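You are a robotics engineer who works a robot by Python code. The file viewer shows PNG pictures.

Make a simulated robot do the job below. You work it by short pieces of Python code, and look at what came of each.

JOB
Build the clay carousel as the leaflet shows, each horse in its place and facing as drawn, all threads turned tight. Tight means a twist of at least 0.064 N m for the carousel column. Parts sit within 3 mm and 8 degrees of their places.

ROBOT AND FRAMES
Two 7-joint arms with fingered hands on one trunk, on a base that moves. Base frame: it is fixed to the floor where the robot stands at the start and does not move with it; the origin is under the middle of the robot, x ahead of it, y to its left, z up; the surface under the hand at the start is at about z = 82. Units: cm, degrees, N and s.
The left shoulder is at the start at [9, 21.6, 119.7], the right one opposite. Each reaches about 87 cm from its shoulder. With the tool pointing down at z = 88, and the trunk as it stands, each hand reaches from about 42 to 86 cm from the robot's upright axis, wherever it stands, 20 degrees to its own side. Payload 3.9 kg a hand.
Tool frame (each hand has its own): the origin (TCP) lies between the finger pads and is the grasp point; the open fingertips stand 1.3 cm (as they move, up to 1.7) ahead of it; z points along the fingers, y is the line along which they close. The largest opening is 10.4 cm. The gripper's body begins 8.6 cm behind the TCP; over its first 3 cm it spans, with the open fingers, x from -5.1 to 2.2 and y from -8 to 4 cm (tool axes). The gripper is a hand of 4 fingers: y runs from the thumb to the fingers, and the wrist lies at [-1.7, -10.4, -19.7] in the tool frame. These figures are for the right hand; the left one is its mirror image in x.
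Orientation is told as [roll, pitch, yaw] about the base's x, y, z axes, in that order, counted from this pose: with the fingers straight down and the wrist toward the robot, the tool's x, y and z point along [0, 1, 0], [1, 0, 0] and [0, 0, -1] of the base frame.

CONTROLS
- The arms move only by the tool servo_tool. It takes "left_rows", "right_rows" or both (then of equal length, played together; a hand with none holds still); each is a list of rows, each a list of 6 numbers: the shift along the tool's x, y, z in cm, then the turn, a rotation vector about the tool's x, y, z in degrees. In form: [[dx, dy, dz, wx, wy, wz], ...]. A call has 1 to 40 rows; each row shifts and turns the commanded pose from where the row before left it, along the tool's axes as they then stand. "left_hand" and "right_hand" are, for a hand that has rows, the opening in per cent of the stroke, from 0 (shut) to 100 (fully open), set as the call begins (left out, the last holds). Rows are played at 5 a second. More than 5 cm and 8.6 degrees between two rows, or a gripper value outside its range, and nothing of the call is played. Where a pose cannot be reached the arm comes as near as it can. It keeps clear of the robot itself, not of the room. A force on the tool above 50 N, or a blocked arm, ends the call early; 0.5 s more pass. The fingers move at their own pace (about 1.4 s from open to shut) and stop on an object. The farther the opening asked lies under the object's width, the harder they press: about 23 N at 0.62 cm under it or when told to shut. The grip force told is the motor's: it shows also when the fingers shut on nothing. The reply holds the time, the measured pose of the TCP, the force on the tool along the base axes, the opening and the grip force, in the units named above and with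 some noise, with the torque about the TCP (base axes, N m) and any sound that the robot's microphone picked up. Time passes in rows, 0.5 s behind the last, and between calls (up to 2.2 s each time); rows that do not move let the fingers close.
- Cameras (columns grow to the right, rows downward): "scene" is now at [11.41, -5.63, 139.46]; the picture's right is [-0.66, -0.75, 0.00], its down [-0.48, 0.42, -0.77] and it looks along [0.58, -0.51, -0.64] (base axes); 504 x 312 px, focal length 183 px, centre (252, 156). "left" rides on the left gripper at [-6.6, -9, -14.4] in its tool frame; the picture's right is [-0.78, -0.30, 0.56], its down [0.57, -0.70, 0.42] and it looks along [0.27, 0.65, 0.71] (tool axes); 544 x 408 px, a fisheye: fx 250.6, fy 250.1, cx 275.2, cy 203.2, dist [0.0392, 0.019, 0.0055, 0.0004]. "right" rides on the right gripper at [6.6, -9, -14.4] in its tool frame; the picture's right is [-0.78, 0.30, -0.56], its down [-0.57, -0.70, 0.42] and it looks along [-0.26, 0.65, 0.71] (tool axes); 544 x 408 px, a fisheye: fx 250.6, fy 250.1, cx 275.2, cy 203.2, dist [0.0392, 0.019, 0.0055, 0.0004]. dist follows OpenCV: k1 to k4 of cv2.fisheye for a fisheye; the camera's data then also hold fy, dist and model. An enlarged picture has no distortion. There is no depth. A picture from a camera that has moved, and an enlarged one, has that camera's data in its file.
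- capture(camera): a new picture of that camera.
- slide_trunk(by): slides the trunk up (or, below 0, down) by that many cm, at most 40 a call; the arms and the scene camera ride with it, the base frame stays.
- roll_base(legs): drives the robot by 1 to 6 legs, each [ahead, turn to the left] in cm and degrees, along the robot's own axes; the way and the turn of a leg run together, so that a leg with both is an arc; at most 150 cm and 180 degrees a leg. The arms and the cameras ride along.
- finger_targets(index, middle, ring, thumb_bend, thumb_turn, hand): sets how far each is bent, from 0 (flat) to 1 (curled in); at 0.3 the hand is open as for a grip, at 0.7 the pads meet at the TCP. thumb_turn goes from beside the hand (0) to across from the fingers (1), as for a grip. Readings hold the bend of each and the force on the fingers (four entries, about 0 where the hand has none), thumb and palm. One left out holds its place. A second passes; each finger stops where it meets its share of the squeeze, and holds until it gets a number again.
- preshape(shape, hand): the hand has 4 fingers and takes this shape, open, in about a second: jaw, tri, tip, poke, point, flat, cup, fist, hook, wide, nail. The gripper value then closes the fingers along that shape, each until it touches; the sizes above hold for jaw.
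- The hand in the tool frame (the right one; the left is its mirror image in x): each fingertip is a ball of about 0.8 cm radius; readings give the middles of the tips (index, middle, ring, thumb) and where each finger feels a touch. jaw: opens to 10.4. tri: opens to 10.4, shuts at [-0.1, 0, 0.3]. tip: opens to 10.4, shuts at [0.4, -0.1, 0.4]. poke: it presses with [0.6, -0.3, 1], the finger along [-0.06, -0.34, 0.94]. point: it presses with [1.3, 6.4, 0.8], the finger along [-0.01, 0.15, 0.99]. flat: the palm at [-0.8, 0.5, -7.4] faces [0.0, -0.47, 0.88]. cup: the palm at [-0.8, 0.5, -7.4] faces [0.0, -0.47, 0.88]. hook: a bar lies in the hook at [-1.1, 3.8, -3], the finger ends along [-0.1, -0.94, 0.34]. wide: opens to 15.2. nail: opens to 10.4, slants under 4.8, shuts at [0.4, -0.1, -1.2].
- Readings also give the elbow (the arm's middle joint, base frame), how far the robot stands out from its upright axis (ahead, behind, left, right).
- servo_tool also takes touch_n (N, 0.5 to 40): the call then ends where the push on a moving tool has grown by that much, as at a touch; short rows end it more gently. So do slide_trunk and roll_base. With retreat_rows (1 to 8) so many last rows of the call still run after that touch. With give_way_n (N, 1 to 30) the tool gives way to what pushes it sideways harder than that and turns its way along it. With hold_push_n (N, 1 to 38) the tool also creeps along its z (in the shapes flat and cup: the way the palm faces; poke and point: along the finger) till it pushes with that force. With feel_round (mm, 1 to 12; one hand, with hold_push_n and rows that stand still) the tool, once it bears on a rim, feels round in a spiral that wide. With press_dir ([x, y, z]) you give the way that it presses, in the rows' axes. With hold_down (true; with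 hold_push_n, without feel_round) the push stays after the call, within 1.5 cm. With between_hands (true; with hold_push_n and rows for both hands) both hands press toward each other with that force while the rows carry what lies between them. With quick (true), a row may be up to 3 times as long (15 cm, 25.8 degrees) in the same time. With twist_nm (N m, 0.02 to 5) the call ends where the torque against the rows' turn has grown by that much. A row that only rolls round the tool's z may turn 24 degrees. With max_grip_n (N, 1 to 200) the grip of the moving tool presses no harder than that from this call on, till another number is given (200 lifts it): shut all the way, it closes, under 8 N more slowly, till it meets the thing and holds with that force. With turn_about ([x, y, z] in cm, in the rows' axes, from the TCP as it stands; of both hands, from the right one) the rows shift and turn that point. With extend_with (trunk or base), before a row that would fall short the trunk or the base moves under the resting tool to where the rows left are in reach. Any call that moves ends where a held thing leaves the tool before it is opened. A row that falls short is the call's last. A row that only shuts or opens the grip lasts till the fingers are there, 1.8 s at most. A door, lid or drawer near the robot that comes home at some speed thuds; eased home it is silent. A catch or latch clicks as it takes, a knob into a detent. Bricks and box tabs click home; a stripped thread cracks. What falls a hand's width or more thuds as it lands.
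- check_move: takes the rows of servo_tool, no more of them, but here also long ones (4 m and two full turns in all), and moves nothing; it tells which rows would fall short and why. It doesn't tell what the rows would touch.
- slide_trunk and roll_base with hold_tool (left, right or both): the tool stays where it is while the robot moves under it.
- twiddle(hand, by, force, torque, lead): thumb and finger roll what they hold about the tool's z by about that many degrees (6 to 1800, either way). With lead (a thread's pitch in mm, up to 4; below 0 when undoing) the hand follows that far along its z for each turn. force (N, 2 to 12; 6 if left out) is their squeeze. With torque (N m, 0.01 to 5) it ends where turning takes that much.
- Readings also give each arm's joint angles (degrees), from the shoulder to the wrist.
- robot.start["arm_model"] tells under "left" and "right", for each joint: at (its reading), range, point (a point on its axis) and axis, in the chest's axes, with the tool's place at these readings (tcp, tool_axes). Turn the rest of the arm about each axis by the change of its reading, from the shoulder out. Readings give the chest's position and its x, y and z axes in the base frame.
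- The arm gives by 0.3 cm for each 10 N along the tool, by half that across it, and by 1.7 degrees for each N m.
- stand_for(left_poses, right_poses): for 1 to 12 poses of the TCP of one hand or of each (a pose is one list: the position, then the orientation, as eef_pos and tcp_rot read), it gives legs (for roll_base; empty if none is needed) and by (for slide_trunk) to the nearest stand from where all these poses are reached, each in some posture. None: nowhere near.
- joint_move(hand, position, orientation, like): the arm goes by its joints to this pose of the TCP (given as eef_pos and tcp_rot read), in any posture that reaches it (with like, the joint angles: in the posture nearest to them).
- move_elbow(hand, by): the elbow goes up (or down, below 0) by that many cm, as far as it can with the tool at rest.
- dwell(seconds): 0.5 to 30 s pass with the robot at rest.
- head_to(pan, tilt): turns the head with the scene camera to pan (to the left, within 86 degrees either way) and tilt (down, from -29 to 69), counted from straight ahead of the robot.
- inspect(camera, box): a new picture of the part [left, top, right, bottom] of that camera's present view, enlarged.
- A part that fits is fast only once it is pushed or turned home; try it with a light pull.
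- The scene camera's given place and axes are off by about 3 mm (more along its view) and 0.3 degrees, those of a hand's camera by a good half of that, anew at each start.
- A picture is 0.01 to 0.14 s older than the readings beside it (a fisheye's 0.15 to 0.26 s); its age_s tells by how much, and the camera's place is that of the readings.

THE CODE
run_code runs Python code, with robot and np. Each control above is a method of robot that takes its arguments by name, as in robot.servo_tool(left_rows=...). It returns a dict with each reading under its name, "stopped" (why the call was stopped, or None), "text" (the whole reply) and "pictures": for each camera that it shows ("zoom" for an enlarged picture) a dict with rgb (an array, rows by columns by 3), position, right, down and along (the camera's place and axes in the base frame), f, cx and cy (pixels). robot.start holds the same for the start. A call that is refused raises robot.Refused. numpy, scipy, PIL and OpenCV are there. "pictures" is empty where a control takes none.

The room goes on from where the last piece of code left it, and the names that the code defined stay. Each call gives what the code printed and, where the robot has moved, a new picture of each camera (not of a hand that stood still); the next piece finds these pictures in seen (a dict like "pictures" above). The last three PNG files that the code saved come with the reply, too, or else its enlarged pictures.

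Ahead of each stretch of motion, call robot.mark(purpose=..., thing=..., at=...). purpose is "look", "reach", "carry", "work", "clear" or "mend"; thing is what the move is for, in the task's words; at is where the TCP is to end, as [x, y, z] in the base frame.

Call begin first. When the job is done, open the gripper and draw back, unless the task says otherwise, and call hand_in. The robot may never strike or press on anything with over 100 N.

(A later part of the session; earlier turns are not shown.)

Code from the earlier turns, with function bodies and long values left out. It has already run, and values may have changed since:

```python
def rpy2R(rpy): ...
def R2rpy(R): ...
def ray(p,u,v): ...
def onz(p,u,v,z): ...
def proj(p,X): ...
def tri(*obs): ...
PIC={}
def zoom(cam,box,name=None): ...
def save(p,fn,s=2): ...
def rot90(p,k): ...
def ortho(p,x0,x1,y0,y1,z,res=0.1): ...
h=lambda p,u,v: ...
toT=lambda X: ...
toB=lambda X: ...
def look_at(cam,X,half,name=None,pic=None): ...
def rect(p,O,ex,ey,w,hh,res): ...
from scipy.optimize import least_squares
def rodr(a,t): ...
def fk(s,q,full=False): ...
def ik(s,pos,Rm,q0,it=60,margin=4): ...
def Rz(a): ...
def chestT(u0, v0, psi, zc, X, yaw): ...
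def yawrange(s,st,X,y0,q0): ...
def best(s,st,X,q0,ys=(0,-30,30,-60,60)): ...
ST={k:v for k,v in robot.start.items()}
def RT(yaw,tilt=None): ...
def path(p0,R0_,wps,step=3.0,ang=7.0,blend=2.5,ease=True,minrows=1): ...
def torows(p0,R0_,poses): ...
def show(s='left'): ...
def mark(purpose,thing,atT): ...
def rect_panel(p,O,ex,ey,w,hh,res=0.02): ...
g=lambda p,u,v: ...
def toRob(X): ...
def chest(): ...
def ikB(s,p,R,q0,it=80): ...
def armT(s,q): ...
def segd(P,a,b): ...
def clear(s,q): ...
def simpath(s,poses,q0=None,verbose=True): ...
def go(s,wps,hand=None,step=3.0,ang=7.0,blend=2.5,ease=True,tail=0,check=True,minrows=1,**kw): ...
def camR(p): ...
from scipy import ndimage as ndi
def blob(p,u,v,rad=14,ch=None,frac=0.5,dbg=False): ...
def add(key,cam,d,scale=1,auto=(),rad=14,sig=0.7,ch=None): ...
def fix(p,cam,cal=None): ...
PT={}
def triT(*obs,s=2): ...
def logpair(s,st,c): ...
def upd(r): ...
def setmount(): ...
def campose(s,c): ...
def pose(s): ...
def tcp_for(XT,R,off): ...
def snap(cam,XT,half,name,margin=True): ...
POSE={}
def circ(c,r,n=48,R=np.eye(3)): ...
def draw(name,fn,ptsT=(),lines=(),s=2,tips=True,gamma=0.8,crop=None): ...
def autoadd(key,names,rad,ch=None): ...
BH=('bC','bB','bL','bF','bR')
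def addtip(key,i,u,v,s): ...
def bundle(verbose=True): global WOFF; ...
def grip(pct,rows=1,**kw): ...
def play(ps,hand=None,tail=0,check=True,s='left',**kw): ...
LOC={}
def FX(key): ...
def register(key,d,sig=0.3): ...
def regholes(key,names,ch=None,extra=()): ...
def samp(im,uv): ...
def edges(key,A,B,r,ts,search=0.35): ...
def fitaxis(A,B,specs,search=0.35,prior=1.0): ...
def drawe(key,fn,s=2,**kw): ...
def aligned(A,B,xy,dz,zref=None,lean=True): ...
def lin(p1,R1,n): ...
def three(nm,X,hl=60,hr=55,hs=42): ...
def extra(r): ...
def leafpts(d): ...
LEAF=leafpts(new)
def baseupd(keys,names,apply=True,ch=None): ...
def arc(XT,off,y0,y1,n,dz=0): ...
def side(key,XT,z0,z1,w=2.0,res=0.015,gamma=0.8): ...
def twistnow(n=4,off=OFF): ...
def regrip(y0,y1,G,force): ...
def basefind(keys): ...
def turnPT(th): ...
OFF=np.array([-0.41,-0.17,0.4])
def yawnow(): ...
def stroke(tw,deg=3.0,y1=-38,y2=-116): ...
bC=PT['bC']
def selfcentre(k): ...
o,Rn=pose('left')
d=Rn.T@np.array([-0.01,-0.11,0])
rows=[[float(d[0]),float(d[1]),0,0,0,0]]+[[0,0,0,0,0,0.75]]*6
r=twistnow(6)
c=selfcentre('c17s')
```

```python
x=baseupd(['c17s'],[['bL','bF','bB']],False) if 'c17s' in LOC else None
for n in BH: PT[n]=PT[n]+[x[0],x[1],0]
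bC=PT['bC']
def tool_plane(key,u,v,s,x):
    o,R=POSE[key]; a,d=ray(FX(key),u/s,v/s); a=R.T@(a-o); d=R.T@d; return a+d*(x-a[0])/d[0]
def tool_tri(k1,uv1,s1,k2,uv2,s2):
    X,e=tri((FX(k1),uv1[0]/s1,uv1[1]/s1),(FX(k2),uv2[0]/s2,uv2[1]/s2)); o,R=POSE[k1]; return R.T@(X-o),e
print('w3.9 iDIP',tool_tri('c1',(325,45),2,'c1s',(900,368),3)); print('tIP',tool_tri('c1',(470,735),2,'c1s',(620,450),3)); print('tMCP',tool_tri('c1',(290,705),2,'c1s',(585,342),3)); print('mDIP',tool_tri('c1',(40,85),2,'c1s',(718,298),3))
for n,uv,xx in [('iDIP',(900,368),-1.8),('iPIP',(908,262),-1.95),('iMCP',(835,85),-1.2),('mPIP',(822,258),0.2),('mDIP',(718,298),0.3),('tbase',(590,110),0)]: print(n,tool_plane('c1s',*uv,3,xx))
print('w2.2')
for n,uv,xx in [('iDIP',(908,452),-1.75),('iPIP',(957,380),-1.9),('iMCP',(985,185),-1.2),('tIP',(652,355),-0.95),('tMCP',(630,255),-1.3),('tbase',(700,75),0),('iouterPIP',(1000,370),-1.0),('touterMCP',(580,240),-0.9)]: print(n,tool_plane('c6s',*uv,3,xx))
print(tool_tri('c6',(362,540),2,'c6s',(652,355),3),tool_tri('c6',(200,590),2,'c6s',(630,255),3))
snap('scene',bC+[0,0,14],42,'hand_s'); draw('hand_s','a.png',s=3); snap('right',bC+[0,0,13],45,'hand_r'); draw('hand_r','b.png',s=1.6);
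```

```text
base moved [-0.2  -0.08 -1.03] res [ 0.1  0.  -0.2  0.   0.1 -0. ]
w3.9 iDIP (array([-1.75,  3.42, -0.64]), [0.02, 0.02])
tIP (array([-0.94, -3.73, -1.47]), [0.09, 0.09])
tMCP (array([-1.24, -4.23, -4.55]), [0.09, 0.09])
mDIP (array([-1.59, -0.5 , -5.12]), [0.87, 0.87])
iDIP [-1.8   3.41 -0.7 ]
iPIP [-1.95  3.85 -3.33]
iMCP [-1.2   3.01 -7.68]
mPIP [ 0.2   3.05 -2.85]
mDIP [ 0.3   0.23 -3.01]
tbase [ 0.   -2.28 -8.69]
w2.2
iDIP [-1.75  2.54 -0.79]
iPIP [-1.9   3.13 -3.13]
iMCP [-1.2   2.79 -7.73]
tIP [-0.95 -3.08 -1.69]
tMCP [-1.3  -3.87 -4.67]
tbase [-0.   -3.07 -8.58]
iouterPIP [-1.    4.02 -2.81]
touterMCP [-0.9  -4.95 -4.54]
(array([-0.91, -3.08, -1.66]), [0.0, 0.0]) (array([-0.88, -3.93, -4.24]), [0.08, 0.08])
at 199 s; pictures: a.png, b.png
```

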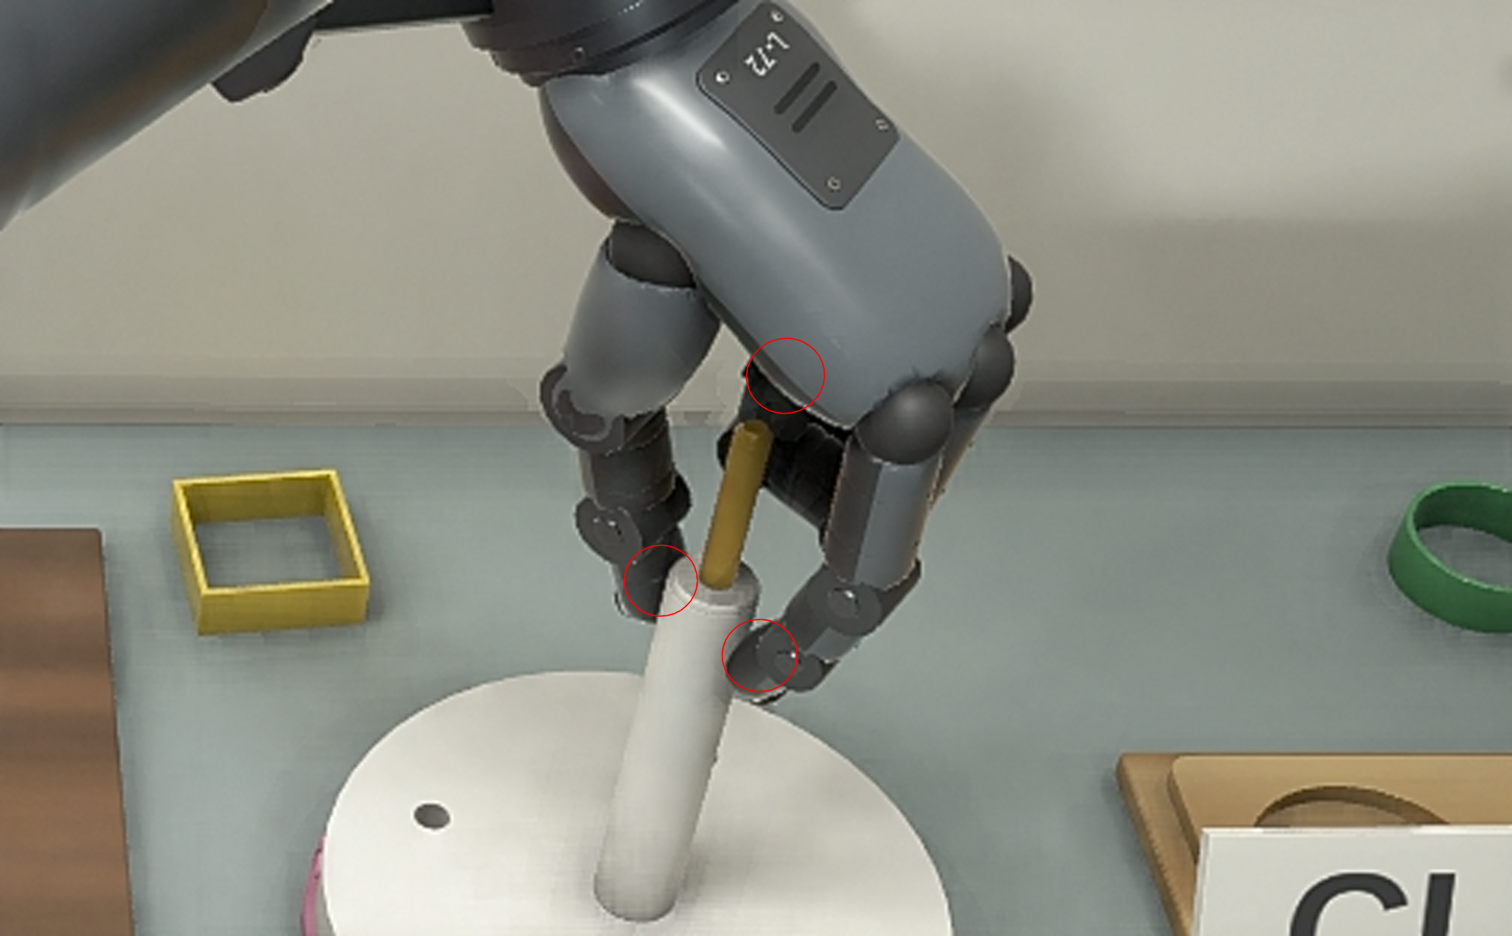

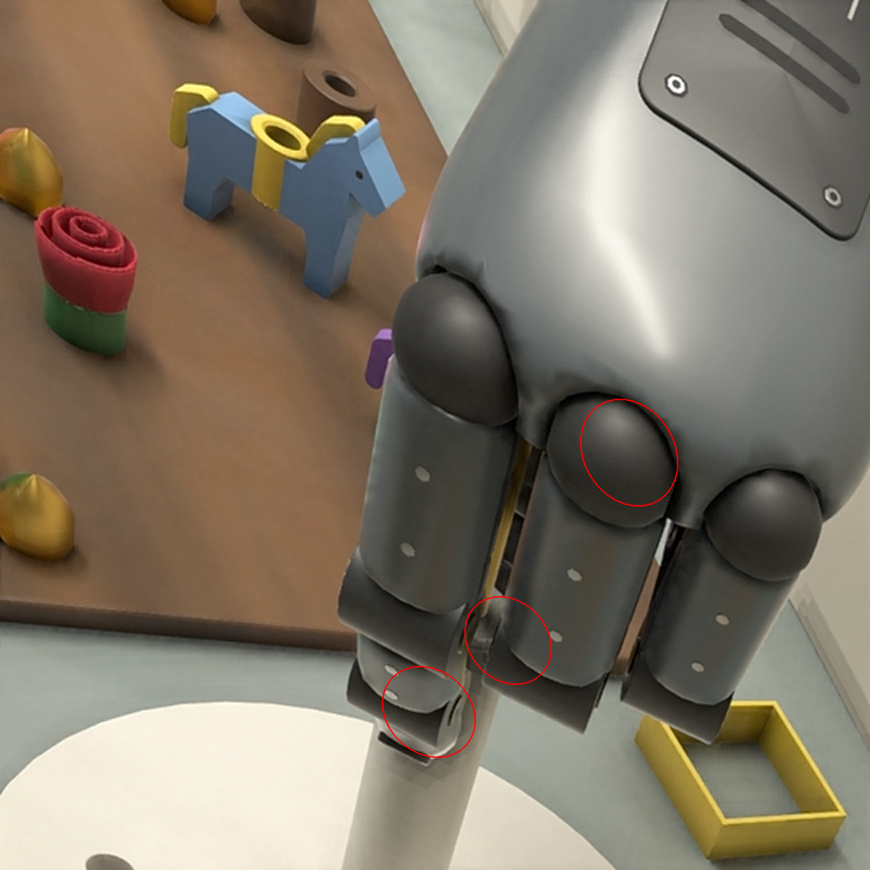

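```python
turnPT(0)
def handpts(w):
    ch=dict(index=[((-.8,.68+.48*w,.4),.8),((-.88,1.62+.457*w,-.75),.95),((-1,2.42+.365*w,-3.2),1.0),((-1.2,2.9,-7.7),1.05)],
      thumb=[((0,-.85-.53*w,.28),.85),((-.05,-2.4-.34*w,-1.6),1.0),((-.1,-3.5-.18*w,-4.4),1.3),((0,-3.1-.1*w,-6.3),1.6),((0,-2.8,-8.6),1.4)],
      mid=[((1.15,3,-8),1),((1.15,2.9,-3.2),1),((1.15,.3,-3.4),.9),((1.15,-.3,-5.2),.8)],
      ring=[((3.6,2.6,-7.9),1),((3.2,2.6,-3.5),1),((3.05,0,-3.9),.9),((3,-.6,-5.9),.8)],
      wrist=[((1.5,-6,-13.5),3.6),((1.7,-10.4,-19.7),4.5)],cam=[((-6.6,-9.3,-15),2.4),((-3,-10,-16),1.5)])
    for i,x in enumerate((-.9,.7,2.2,3.6)): ch['palm%d'%i]=[((x,1.6,-8.5),1.5),((x*.8+.3,-5,-12),1.6)]
    P=[];N=[]
    for n,c in ch.items():
        for j,((a,ra),(b,rb)) in enumerate(zip(c,c[1:])):
            for t in np.linspace(0,1,7): P.append(np.r_[np.array(a)*(1-t)+np.array(b)*t,ra*(1-t)+rb*t]); N.append(n[:4]+('T' if n in('index','thumb') and j==0 and t<0.6 else ''))
    return np.array(P),np.array(N)
def cyld(X,c):
    u,v,z0,z1,r=c; dr=np.hypot(X[:,0]-u,X[:,1]-v)-r; dz=np.maximum(X[:,2]-z1,z0-X[:,2])
    return np.where((dr>0)&(dz>0),np.hypot(dr,dz),np.maximum(dr,dz))
def handclear(ps,w,obs,skiptip=(),n=5):
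    P,N=handpts(w); best={}
    for o,R in ps:
        X=toT(P[:,:3]@R.T+o)
        for k,c in obs.items():
            d=cyld(X,c)-P[:,3]
            if any(k.startswith(s) for s in skiptip): d=np.where(np.char.endswith(N,'T'),99,d)
            i=d.argmin()
            if d[i]<best.get(k,(99,))[0]: best[k]=(round(float(d[i]),2),str(N[i]))
        d=100.3-X[:,0]-P[:,3]; i=d.argmin()
        if d[i]<best.get('wall',(99,))[0]: best['wall']=(round(float(d[i]),2),str(N[i]))
    return dict(sorted(best.items(),key=lambda kv:kv[1][0])[:n])
def clear(s,q):
    k=armT(s,q); d=dict(fore=segd(LEAF,k['el'],k['j56'])-7,wr=segd(LEAF,k['j56'],k['wr'])-5.5,hand=segd(LEAF,k['wr'],k['hb'])-4.8,cam=segd(LEAF,k['cam'],k['cam'])-2.7,fing=min(segd(LEAF,k['hb'],k['th']),segd(LEAF,k['hb'],k['fi']))-3)
    if s=='left':
        A_=np.array([k['el']+(k['j56']-k['el'])*t for t in np.linspace(0,1,14)]+[k['wr']])
        d['parts']=min(cyld(A_,c).min() for c in OB.values())-6.5; d['wall']=100.3-A_[:,0].max()-6; d['elbowdeg']=q[3]
    return d
print('finials/rose')
F={}
F['f1']=triT(('parts_s2',541,399,3),('parts_r3',751,574),('parts_r4',853,663))[0]
F['f2']=triT(('parts_s2',677,395,3),('parts_r3',789,643),('parts_r4',880,714))[0]
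F['f3']=triT(('parts_s2',922,525,3),('parts_r3',718,766),('parts_r4',819,786))[0]
F['f4']=triT(('parts_s2',1244,591,3),('parts_r3',730,950),('parts_r4',820,919))[0]
F['rose']=triT(('parts_s2',1043,512,3),('parts_r3',751,821),('parts_r4',843,824),('c1w',539,208))[0]
print(F)
FACE=dict(wh=-40,bh=-45,ph=90,yh=180)
OB={'board':(77,-14.7,80,82.5,26),'roof':(*PT['roofc'][:2],82,83.9,7.2),'roofcone':(*PT['roofc'][:2],82,85.3,3),'roofknob':(*PT['roofc'][:2],82,86.7,1.15),'drum':(*PT['drum'][:2],82,88.5,2.1)}
for i in range(1,5): OB['pole%d'%i]=(*PT['p%dtop'%i][:2],82,96.2,.36); OB['f%d'%i]=(*F['f%d'%i][:2],82,F['f%d'%i][2],.75)
OB['rose']=(*F['rose'][:2],82,F['rose'][2]+.1,1.1)
for n in ('or1','or2','pu1','pu2'): OB[n]=(*PT[n][:2],82,PT[n][2],.75)
def addhorse(n,c,face,zs):
    for j,(t,dz) in enumerate([(-2.5,0.2),(-1.4,0.3),(0,0),(1.4,1.9),(2.3,2.3),(3.0,1.5)]):
        OB[n+str(j)]=(c[0]+t*np.cos(np.radians(face)),c[1]+t*np.sin(np.radians(face)),zs-3.4,zs+dz,.85)
for n in FACE: addhorse(n,PT[n],FACE[n],PT[n][2])
def setcar():
    c=PT['bC']; OB['base']=(c[0],c[1],82,84.33,8.1); OB['shaft']=(c[0],c[1],82,94.9,1.0); OB['pin']=(c[0],c[1],82,99.35,.36)
setcar()
def without(*pre): return {k:v for k,v in OB.items() if not any(k.startswith(p) for p in pre)}
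OFFd=np.array([-0.47,-0.18,0.4]); TD=[0,-25,0]
for y in (-45,-60,-75):
    R=RT(y,TD); ps=[(tcp_for([*PT['drum'][:2],z],R,OFFd),R) for z in (87.5,89,91)]
    print('pick',y,handclear(ps,5.6,OB,['drum'])); simpath('left',ps)
for y in (-30,-45,-60):
    R=RT(y,TD); ps=[(tcp_for([*bC[:2],z],R,OFFd),R) for z in (105,100,96,93,91,89.3)]
    print('place',y,handclear(ps,4.2,without('drum'))); simpath('left',ps)
```

```text
finials/rose
{'f1': array([84.68, -5.48, 84.6 ]), 'f2': array([ 84.9 , -11.16,  84.62]), 'f3': array([ 77.86, -21.93,  84.45]), 'f4': array([ 74.48, -34.58,  84.42]), 'rose': array([ 77.84, -26.69,  85.33])}
pick -45 {'drum': (1.03, 'thum'), 'ph3': (1.78, 'thumT'), 'ph4': (1.84, 'thumT'), 'ph5': (2.12, 'thumT'), 'ph2': (2.4, 'thumT')}
ikerr 0.00 {'fore': 25.7, 'wr': 27.2, 'hand': 28.1, 'cam': 25.4, 'fing': 28.0, 'parts': 11.8, 'wall': 22.6, 'elbowdeg': 99.0} q [ 13.  60. -21. 111.  76. -53.  15.]
pick -60 {'drum': (1.03, 'thum'), 'ph3': (2.62, 'thumT'), 'ph4': (2.64, 'thumT'), 'ph5': (2.77, 'thumT'), 'f4': (2.92, 'indeT')}
ikerr 0.00 {'fore': 26.9, 'wr': 28.4, 'hand': 28.3, 'cam': 27.3, 'fing': 27.5, 'parts': 9.2, 'wall': 18.9, 'elbowdeg': 98.7} q [ 20.  58. -22. 102.  89. -62.  -6.]
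pick -75 {'drum': (1.03, 'thum'), 'f4': (3.13, 'indeT'), 'ph4': (3.54, 'thumT'), 'ph3': (3.57, 'thumT'), 'rose': (3.62, 'ring')}
ikerr 0.00 {'fore': 27.6, 'wr': 29.1, 'hand': 28.2, 'cam': 28.8, 'fing': 26.1, 'parts': 7.3, 'wall': 15.3, 'elbowdeg': 88.8} q [ 28.  54. -24.  92.  97. -73. -22.]
place -30 {'shaft': (1.08, 'thumT'), 'pin': (1.72, 'thumT'), 'base': (4.03, 'thumT'), 'board': (8.25, 'thumT'), 'f4': (11.3, 'thum')}
ikerr 0.01 {'fore': 9.5, 'wr': 11.0, 'hand': 17.1, 'cam': 11.7, 'fing': 15.0, 'parts': 9.5, 'wall': 20.7, 'elbowdeg': 86.7} q [ 39.  35. -43.  87.  45. -50.  47.]
place -45 {'shaft': (1.08, 'thumT'), 'pin': (1.72, 'thumT'), 'base': (4.03, 'thumT'), 'board': (7.89, 'thumT'), 'f4': (10.88, 'thum')}
ikerr 0.00 {'fore': 12.6, 'wr': 14.1, 'hand': 19.1, 'cam': 13.8, 'fing': 16.3, 'parts': 8.6, 'wall': 16.9, 'elbowdeg': 79.2} q [ 43.  34. -42.  79.  65. -51.  21.]
place -60 {'shaft': (1.08, 'thumT'), 'pin': (1.72, 'thumT'), 'base': (4.03, 'thumT'), 'board': (7.64, 'thumT'), 'f4': (10.72, 'thum')}
ikerr 0.00 {'fore': 15.6, 'wr': 17.4, 'hand': 20.4, 'cam': 16.1, 'fing': 17.7, 'parts': 8.2, 'wall': 13.1, 'elbowdeg': 66.6} q [ 49.  30. -39.  67.  80. -58.  -4.]
at 199 s; pictures: none, as the robot has not moved
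```

```python
o,Rn=pose('left'); D=PT['drum']; R=RT(-58,TD)
mark('clear','carousel column',[77.5,-48.6,102])
ps=[(o,Rn),(o+[0,0,0.3],Rn)]+path(o+[0,0,0.3],Rn,[(tcp_for([77.3,-48.4,98],RT(-121),OFF),RT(-121)),(tcp_for([77,-47.5,102.5],RT(-108),OFF),RT(-108)),(tcp_for([73,-34,100],RT(-70,[0,-17,0]),OFF),RT(-70,[0,-17,0])),(tcp_for([D[0],D[1],91.8],R,OFFd),R)],step=3,ang=7,blend=3)
print(len(ps),handclear(ps[3:],5.6,OB)); simpath('left',ps)
mark('reach','drum',[D[0],D[1],92])
r=play(ps,hand=54,tail=1); print(ST['left_fingertips'])
three('d1',D+[0,0,0],hl=70,hr=45)
L=[circ(D,2.08),circ(D,1.05),circ([D[0],D[1],82.55],2.08)]
draw('d1','a.png',list(PT.values()),L);draw('d1s','b.png',list(PT.values()),L,s=2);draw('d1r','c.png',list(PT.values()),L,s=1.5);
```

```text
17 {'pin': (1.43, 'mid'), 'drum': (2.72, 'thumT'), 'shaft': (2.76, 'indeT'), 'ph4': (4.04, 'thumT'), 'ph3': (4.32, 'thumT')}
ikerr 0.01 {'fore': 13.7, 'wr': 20.7, 'hand': 18.5, 'cam': 19.3, 'fing': 17.7, 'parts': 10.9, 'wall': 9.1, 'elbowdeg': 31.4} q [ 19.  57. -20. 104.  87. -62.  -2.]
left t=204.1 T [ 72.05 -28.68  91.8 ] rpyT [-24.95   0.06 -58.08] w 5.58 gf 0.1 F [-0.6, 0.1, 0.9] M [-0.01, 0.01, 0.01] stop: None
[[-1.0, 3.49, 0.3], [1.08, -0.28, -4.55], [3.0, -0.67, -5.41], [0.08, -3.7, 0.36]]
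at 204 s; pictures: scene, left, a.png, b.png, c.png
```

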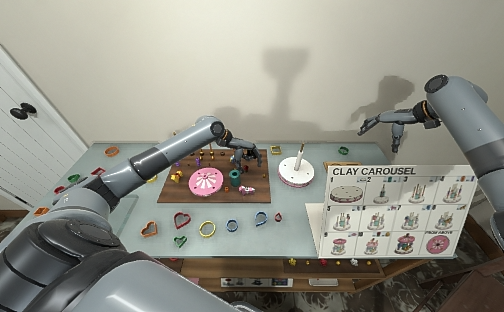

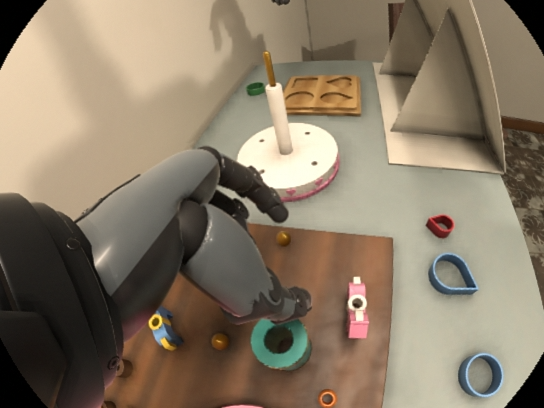

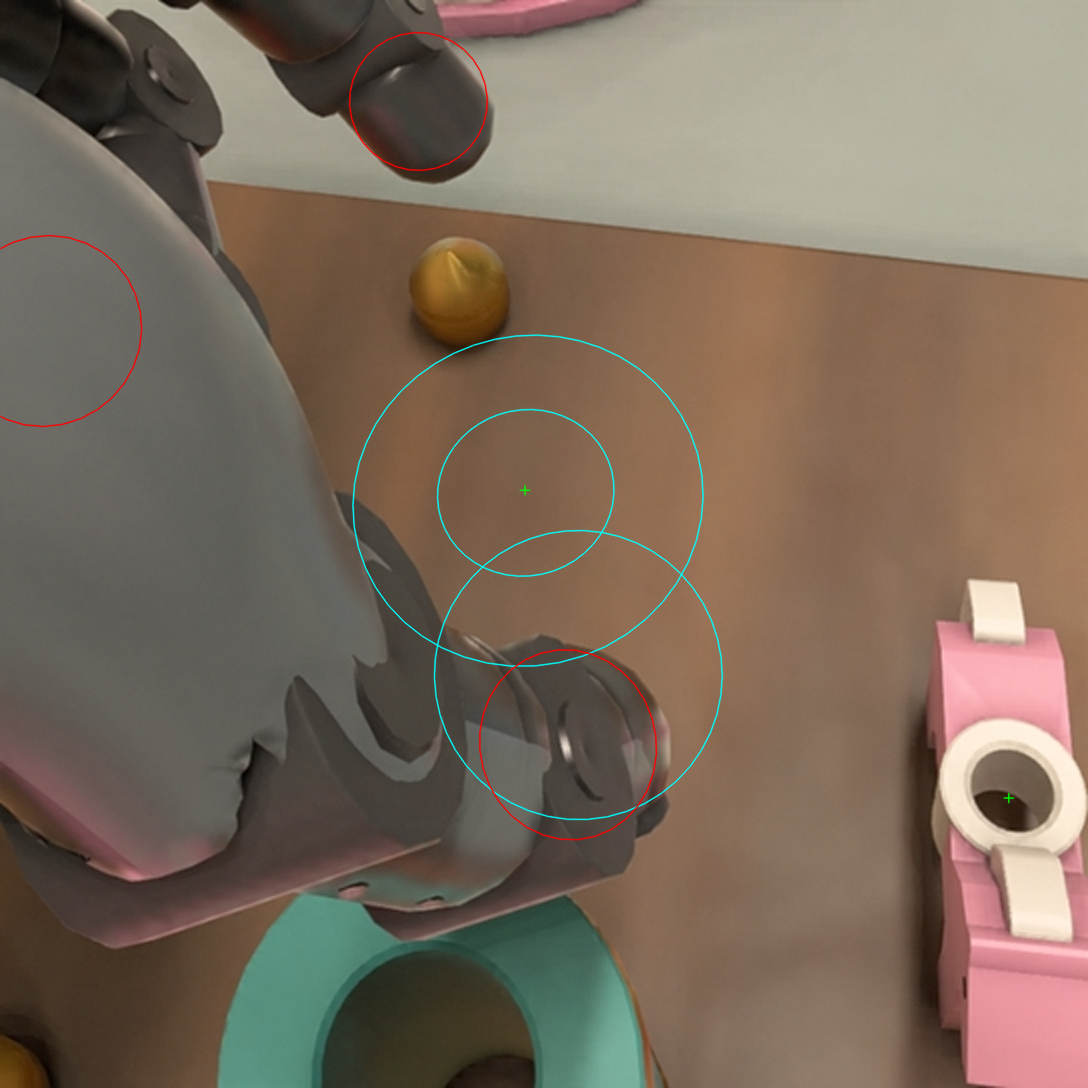

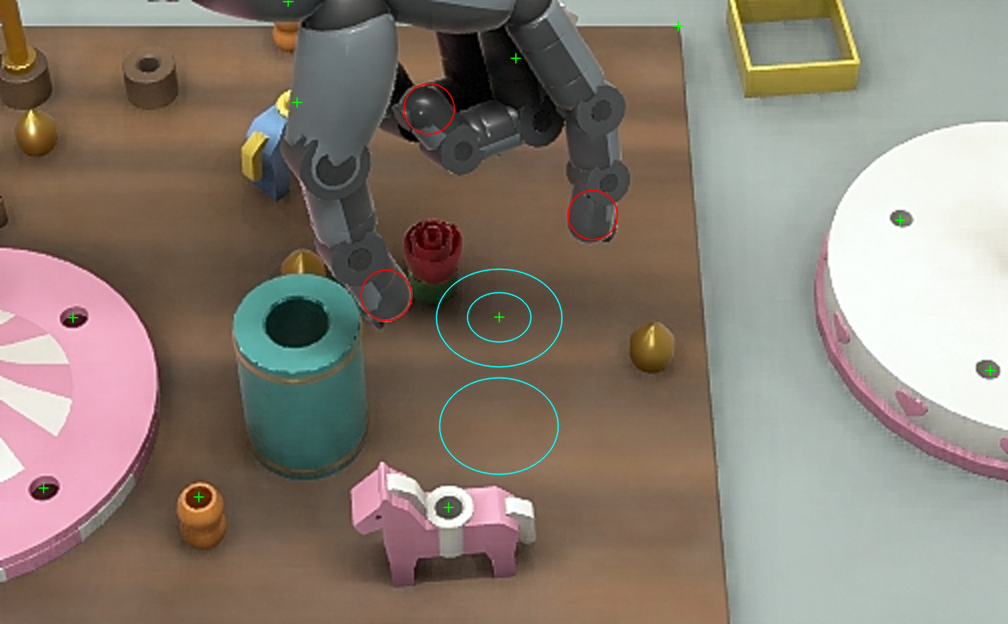

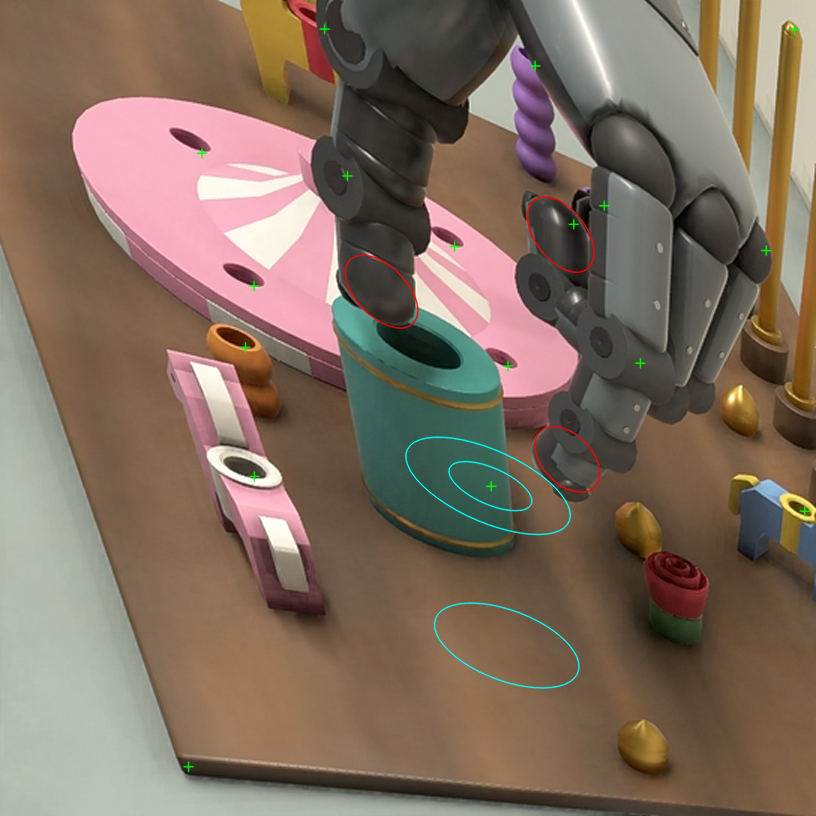

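```python
def fitcirc(key,c,r,search=0.25,n=72,valid=None):
    """edge points of a level circle (table centre c, radius r) in one picture"""
    p=FX(key); im=ndi.gaussian_filter(np.array(p['rgb'],float),(0.7,0.7,0)); H,W=im.shape[:2]; out=[]
    ds=np.arange(-search,search,0.005)
    for t in np.linspace(0,2*np.pi,n,endpoint=False):
        d=np.array([np.cos(t),np.sin(t),0]); uv=proj(p,toB(c+(r+ds)[:,None]*d))
        if uv.min()<1 or uv[:,0].max()>W-1 or uv[:,1].max()>H-1: continue
        g=np.linalg.norm(np.gradient(samp(im,uv),axis=0),axis=1); i=g.argmax()
        if 2<i<len(ds)-3: out.append((uv[i],g[i]))
    return out
def fitring(keys,c,r,search=0.25,fixz=False,verbose=True):
    c=np.array(c,float); z0=c[2]
    for se in (search,0.12):
        E=[(FX(k),uv) for k in keys for uv,g in fitcirc(k,c,r,se)]
        rays=[ray(p,*uv) for p,uv in E]; O=toT(np.array([a for a,_ in rays])); Dd=toT(np.array([b for _,b in rays]))
        def f(x):
            P=O+Dd*((x[2]-O[:,2])/Dd[:,2])[:,None]
            return np.r_[(np.hypot(P[:,0]-x[0],P[:,1]-x[1])-x[3])/0.02,(x[2]-z0)/(0.002 if fixz else 0.5)]
        s=least_squares(f,np.r_[c,r],loss='cauchy'); c=s.x[:3]; r=s.x[3]
    if verbose: print('ring',keys,c,'r %.2f'%r,'inliers %d/%d'%((np.abs(s.fun[:-1])<1.5).sum(),len(E)))
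    return c,r
X,e=triT(('d1s',297,321),('d1r',418,347,1.5)); print(X,e)
snap('left',X,55,'d2')
c,rr=fitring(['d2','d1s'],[X[0],X[1],88.5],2.08,0.35); c2,r2=fitring(['d2','d1s'],c,1.08,0.2)
D=PT['drum']=c; OB['drum']=(c[0],c[1],82,88.5,2.1)
draw('d2','a.png',list(PT.values()),[circ(c,rr),circ(c2,r2),circ([c[0],c[1],82.55],2.08)],s=1.5)
for y in (-30,-45,-60,-75):
    R=RT(y,TD); ps=[(tcp_for([*D[:2],z],R,OFFd),R) for z in (87.5,89,91)]
    print('pick',y,handclear(ps,5.6,OB,['drum'])); simpath('left',ps)
```

```text
[ 71.22 -22.51  88.51] [0.11, 0.11]
ring ['d2', 'd1s'] [ 71.12 -22.49  88.73] r 2.08 inliers 65/123
ring ['d2', 'd1s'] [ 71.25 -22.48  88.52] r 1.05 inliers 70/130
pick -30 {'drum': (1.03, 'thum'), 'or1': (1.85, 'thumT'), 'rose': (3.1, 'indeT'), 'ph5': (3.2, 'thumT'), 'ph4': (3.82, 'thumT')}
ikerr 0.01 {'fore': 30.4, 'wr': 31.9, 'hand': 33.0, 'cam': 29.6, 'fing': 32.3, 'parts': 11.9, 'wall': 26.8, 'elbowdeg': 99.0} q [ -5.  65. -11. 119.  67. -46.  30.]
pick -45 {'drum': (1.03, 'thum'), 'or1': (2.0, 'thumT'), 'rose': (3.26, 'inde'), 'roof': (3.47, 'thumT'), 'board': (4.06, 'thumT')}
ikerr 0.00 {'fore': 31.7, 'wr': 33.2, 'hand': 33.4, 'cam': 31.7, 'fing': 32.7, 'parts': 11.6, 'wall': 23.1, 'elbowdeg': 99.0} q [  2.  64. -11. 112.  85. -54.   6.]
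pick -60 {'drum': (1.03, 'thum'), 'or1': (2.44, 'thumT'), 'roof': (3.12, 'thumT'), 'rose': (3.75, 'inde'), 'f3': (4.05, 'ring')}
ikerr 0.01 {'fore': 32.7, 'wr': 34.2, 'hand': 33.4, 'cam': 33.4, 'fing': 31.4, 'parts': 8.8, 'wall': 19.3, 'elbowdeg': 99.0} q [ 11.  62. -13. 103.  95. -64. -13.]
pick -75 {'drum': (1.03, 'thum'), 'roof': (2.95, 'thumT'), 'or1': (3.1, 'thumT'), 'rose': (3.5, 'ring'), 'board': (4.06, 'thumT')}
ikerr 0.01 {'fore': 33.1, 'wr': 34.6, 'hand': 33.1, 'cam': 34.8, 'fing': 29.9, 'parts': 6.0, 'wall': 15.8, 'elbowdeg': 90.8} q [ 20.  59. -17.  94. 101. -76. -27.]
at 204 s; pictures: a.png
```

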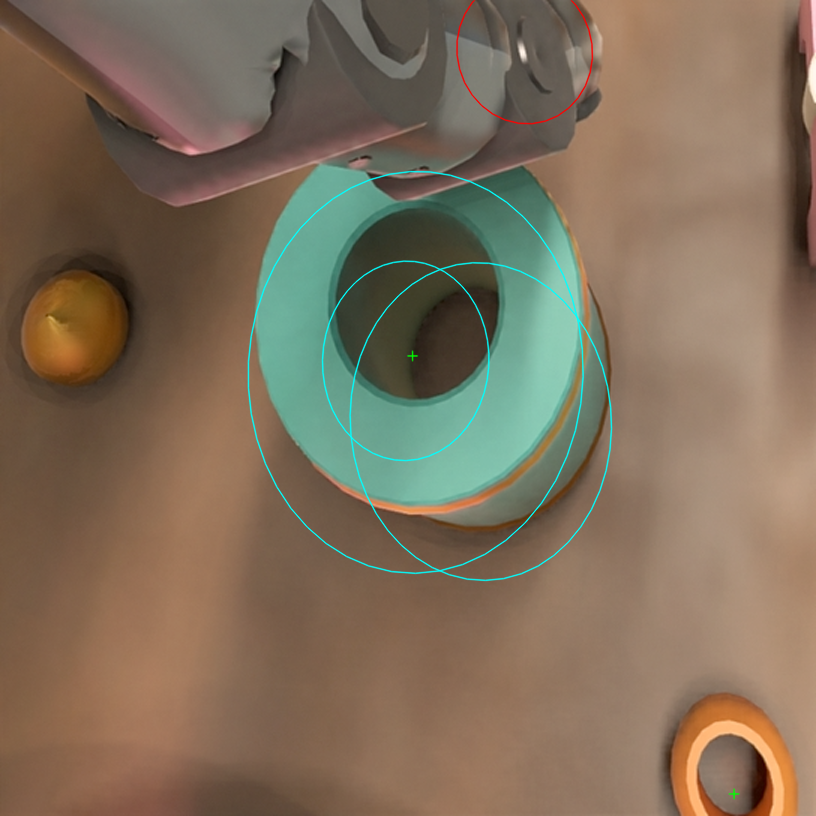

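```python
three('d3',D,hl=80,hr=45)
print(toT(onz(FX('d2'),416/1.5,303/1.5,88.5)),toT(onz(FX('d1'),430/2,1063/2,88.5)),toT(onz(FX('d1s'),297/2,321/2,88.5)))
for k in ('d1','d2','d3','d1s','d3s','d1r','d3r'): print(k,PIC[k]['position'],PIC[k]['along'].round(4).tolist())
L=[circ(D,2.08),circ(D,1.05)]
draw('d3','a.png',list(PT.values())+list(F.values()),L);draw('d3s','b.png',list(PT.values()),L,s=2);draw('d3r','c.png',list(PT.values()),L,s=1.5);
```

```text
[ 71.26 -23.07  88.5 ] [ 71.25 -23.17  88.5 ] [ 71.37 -22.47  88.5 ]
d1 [ 52.19 -47.51 107.65] [0.0177, -0.6501, -0.7596]
d2 [ 52.19 -47.51 107.65] [0.0177, -0.6501, -0.7596]
d3 [ 52.19 -47.51 107.65] [0.0177, -0.6501, -0.7596]
d1s [ 11.07 -37.41 144.86] [0.6423, -0.2965, -0.7068]
d3s [ 11.07 -37.41 144.86] [0.6423, -0.2965, -0.7068]
d1r [ 26.82 -93.56 117.43] [0.6817, -0.1451, -0.717]
d3r [ 26.82 -93.56 117.43] [0.6817, -0.1451, -0.717]
at 204 s; pictures: a.png, b.png, c.png
```

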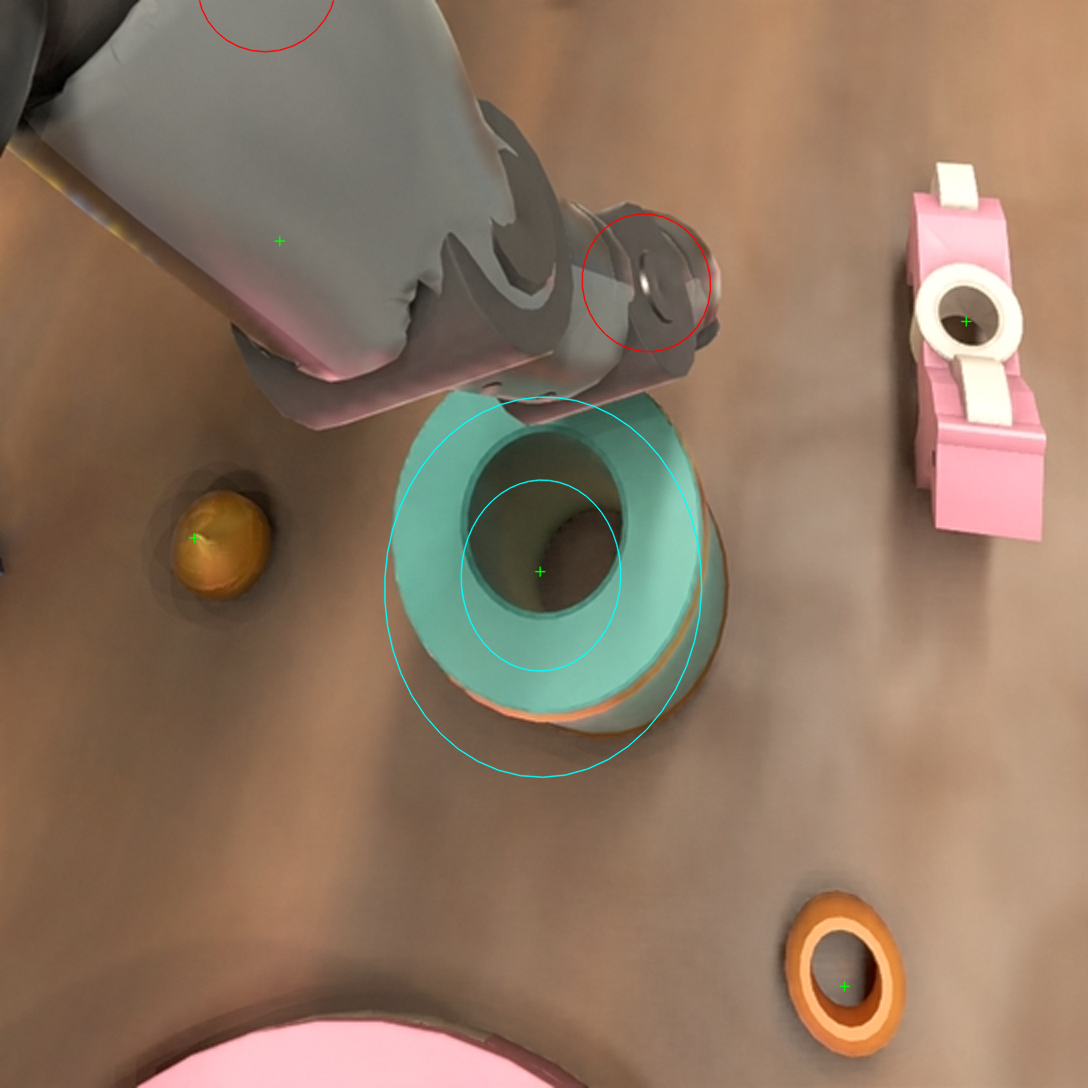

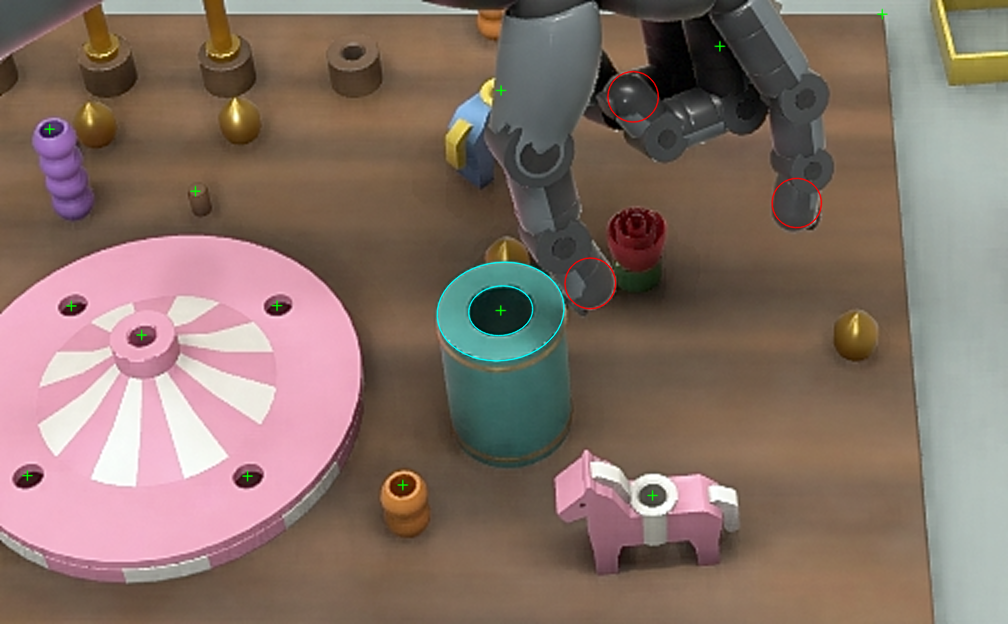

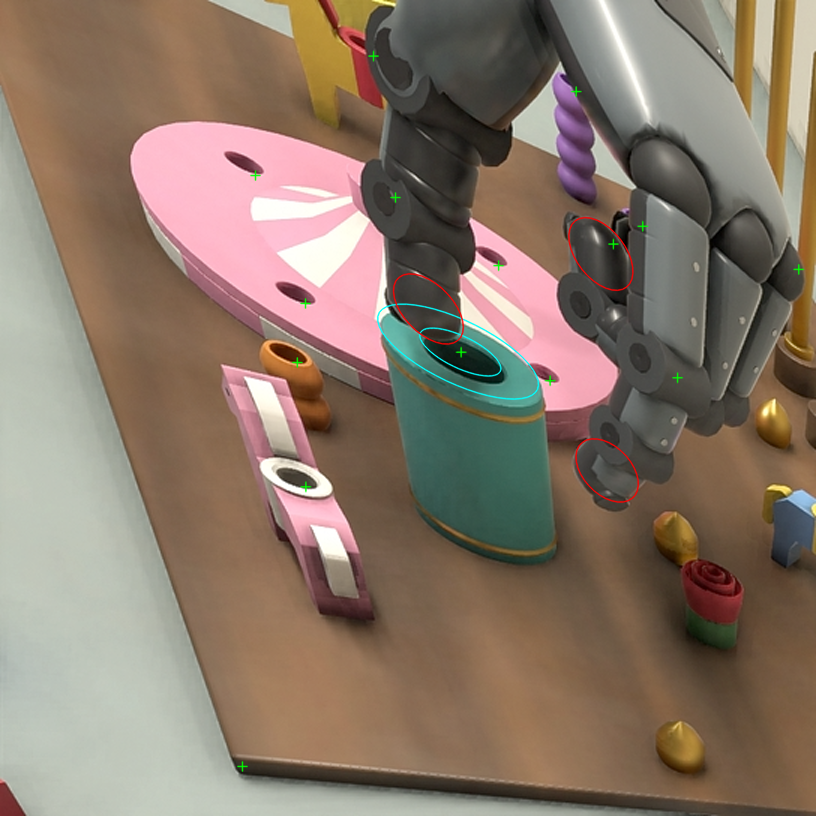

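```python
r=upd(robot.dwell(seconds=1.0)); show(); print(extra(r))
three('d4',D,hl=80,hr=45)
draw('d4','a.png',list(PT.values())+list(F.values()),L,s=1.5);draw('d4s','b.png',list(PT.values()),L,s=2);
```

```text
left t=205.1 T [ 72.05 -28.68  91.81] rpyT [-24.91   0.05 -58.12] w 5.58 gf 0.0 F [0.2, 0.2, 0.5] M [-0.01, 0.02, 0.02] stop: None
[]
at 205 s; pictures: scene, a.png, b.png
```

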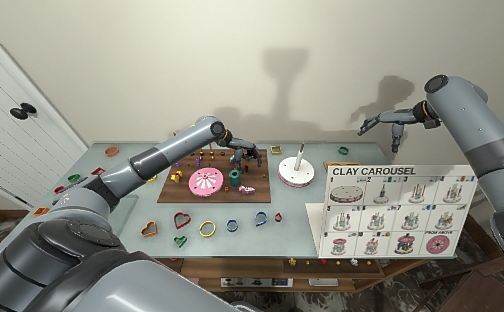

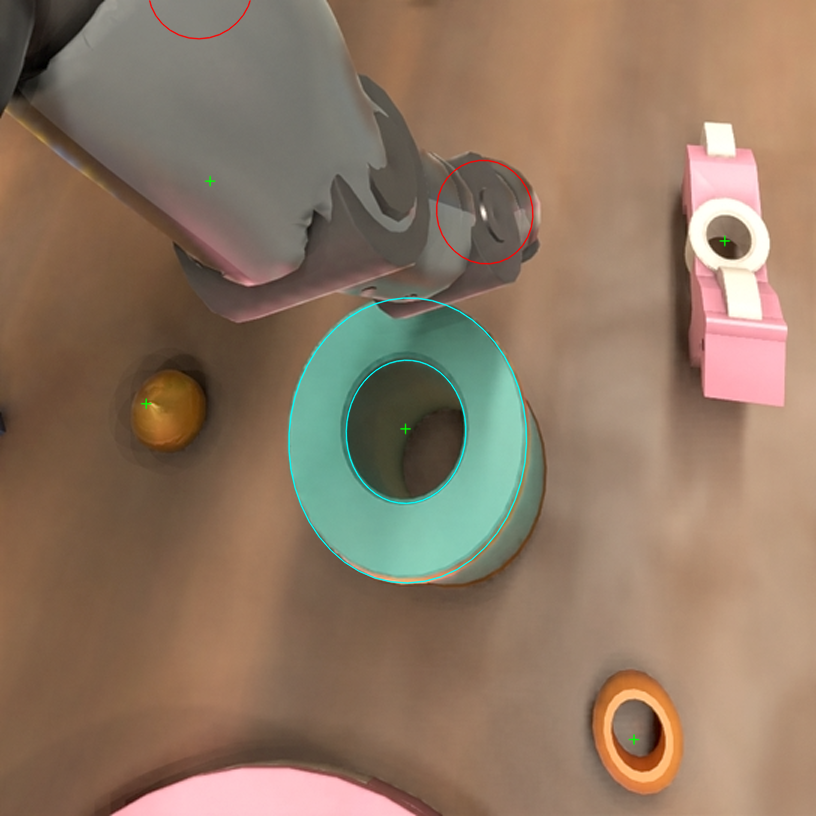

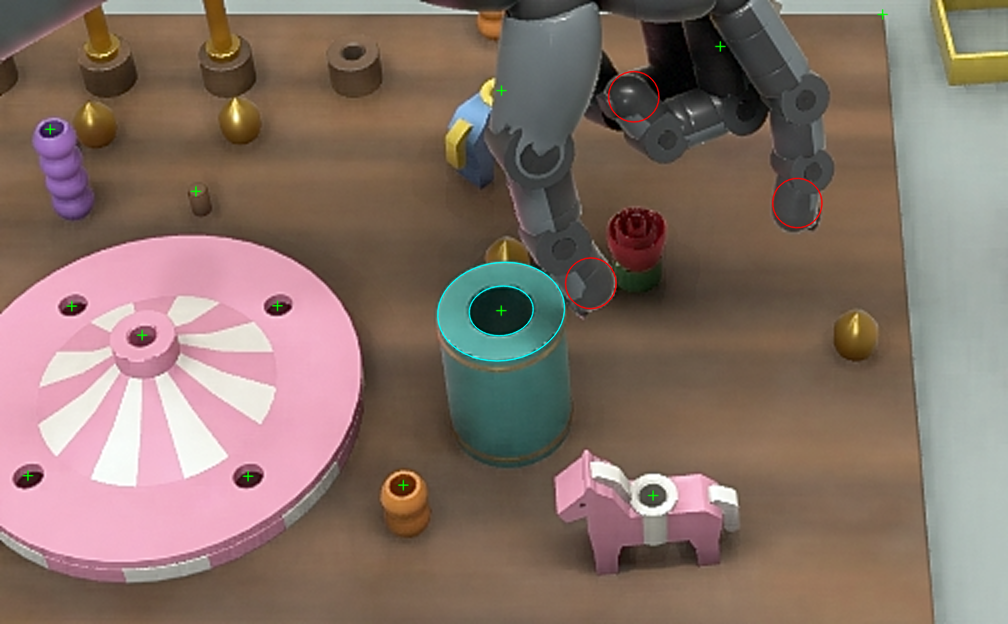

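```python
c2,r2=fitring(['d4','d4s'],D,1.06,0.15); D=PT['drum']=c2
o,Rn=pose('left'); R=RT(-55,TD)
ps=path(o,Rn,[(tcp_for([D[0],D[1],91.2],R,OFFd),R),(tcp_for([D[0],D[1],87.4],R,OFFd),R)],step=1.8,blend=1.5)
print(handclear(ps,5.6,OB))
mark('mend','drum',[D[0],D[1],87.6])
r=play(ps,tail=1); o,Rn=pose('left'); print('pinch',toT(o+Rn@OFFd))
snap('scene',D,42,'d5s'); c3,_=fitring(['d5s'],D,1.06,0.15,fixz=True)
assert np.linalg.norm(c3-D)<0.25
r=grip(0,max_grip_n=8)
three('d6',D,hl=70,hr=45)
L=[circ(D,2.08),circ(D,1.05)]
draw('d6','a.png',[],L,s=1.5);draw('d6s','b.png',[],L,s=2);
```

```text
ring ['d4', 'd4s'] [ 71.18 -22.5   88.65] r 1.07 inliers 80/138
{'drum': (0.68, 'thumT'), 'or1': (2.21, 'thumT'), 'roof': (3.13, 'thumT'), 'rose': (3.44, 'inde'), 'ph4': (3.79, 'thumT')}
left t=207.1 T [ 71.94 -22.35  87.53] rpyT [-24.77  -0.21 -55.01] w 5.58 gf 0.1 F [0.3, 0.2, 0.5] M [-0.01, -0.01, -0.01] stop: None
pinch [ 71.35 -22.54  87.37]
ring ['d5s'] [ 71.15 -22.49  88.65] r 1.05 inliers 66/72
left t=208.4 T [ 71.91 -22.33  87.54] rpyT [-24.78  -0.16 -54.99] w 3.56 gf 8.4 F [0.4, 0.9, 0.0] M [0.03, 0.02, 0.01] stop: None
[[-0.88, 2.31, 0.4], [1.1, -0.31, -4.78], [2.99, -0.65, -5.62], [0.01, -2.83, 0.3]] [6.1, 0.1, 0.0, 0.0, 6.3, 0.0]
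at 208 s; pictures: scene, left, a.png, b.png
```

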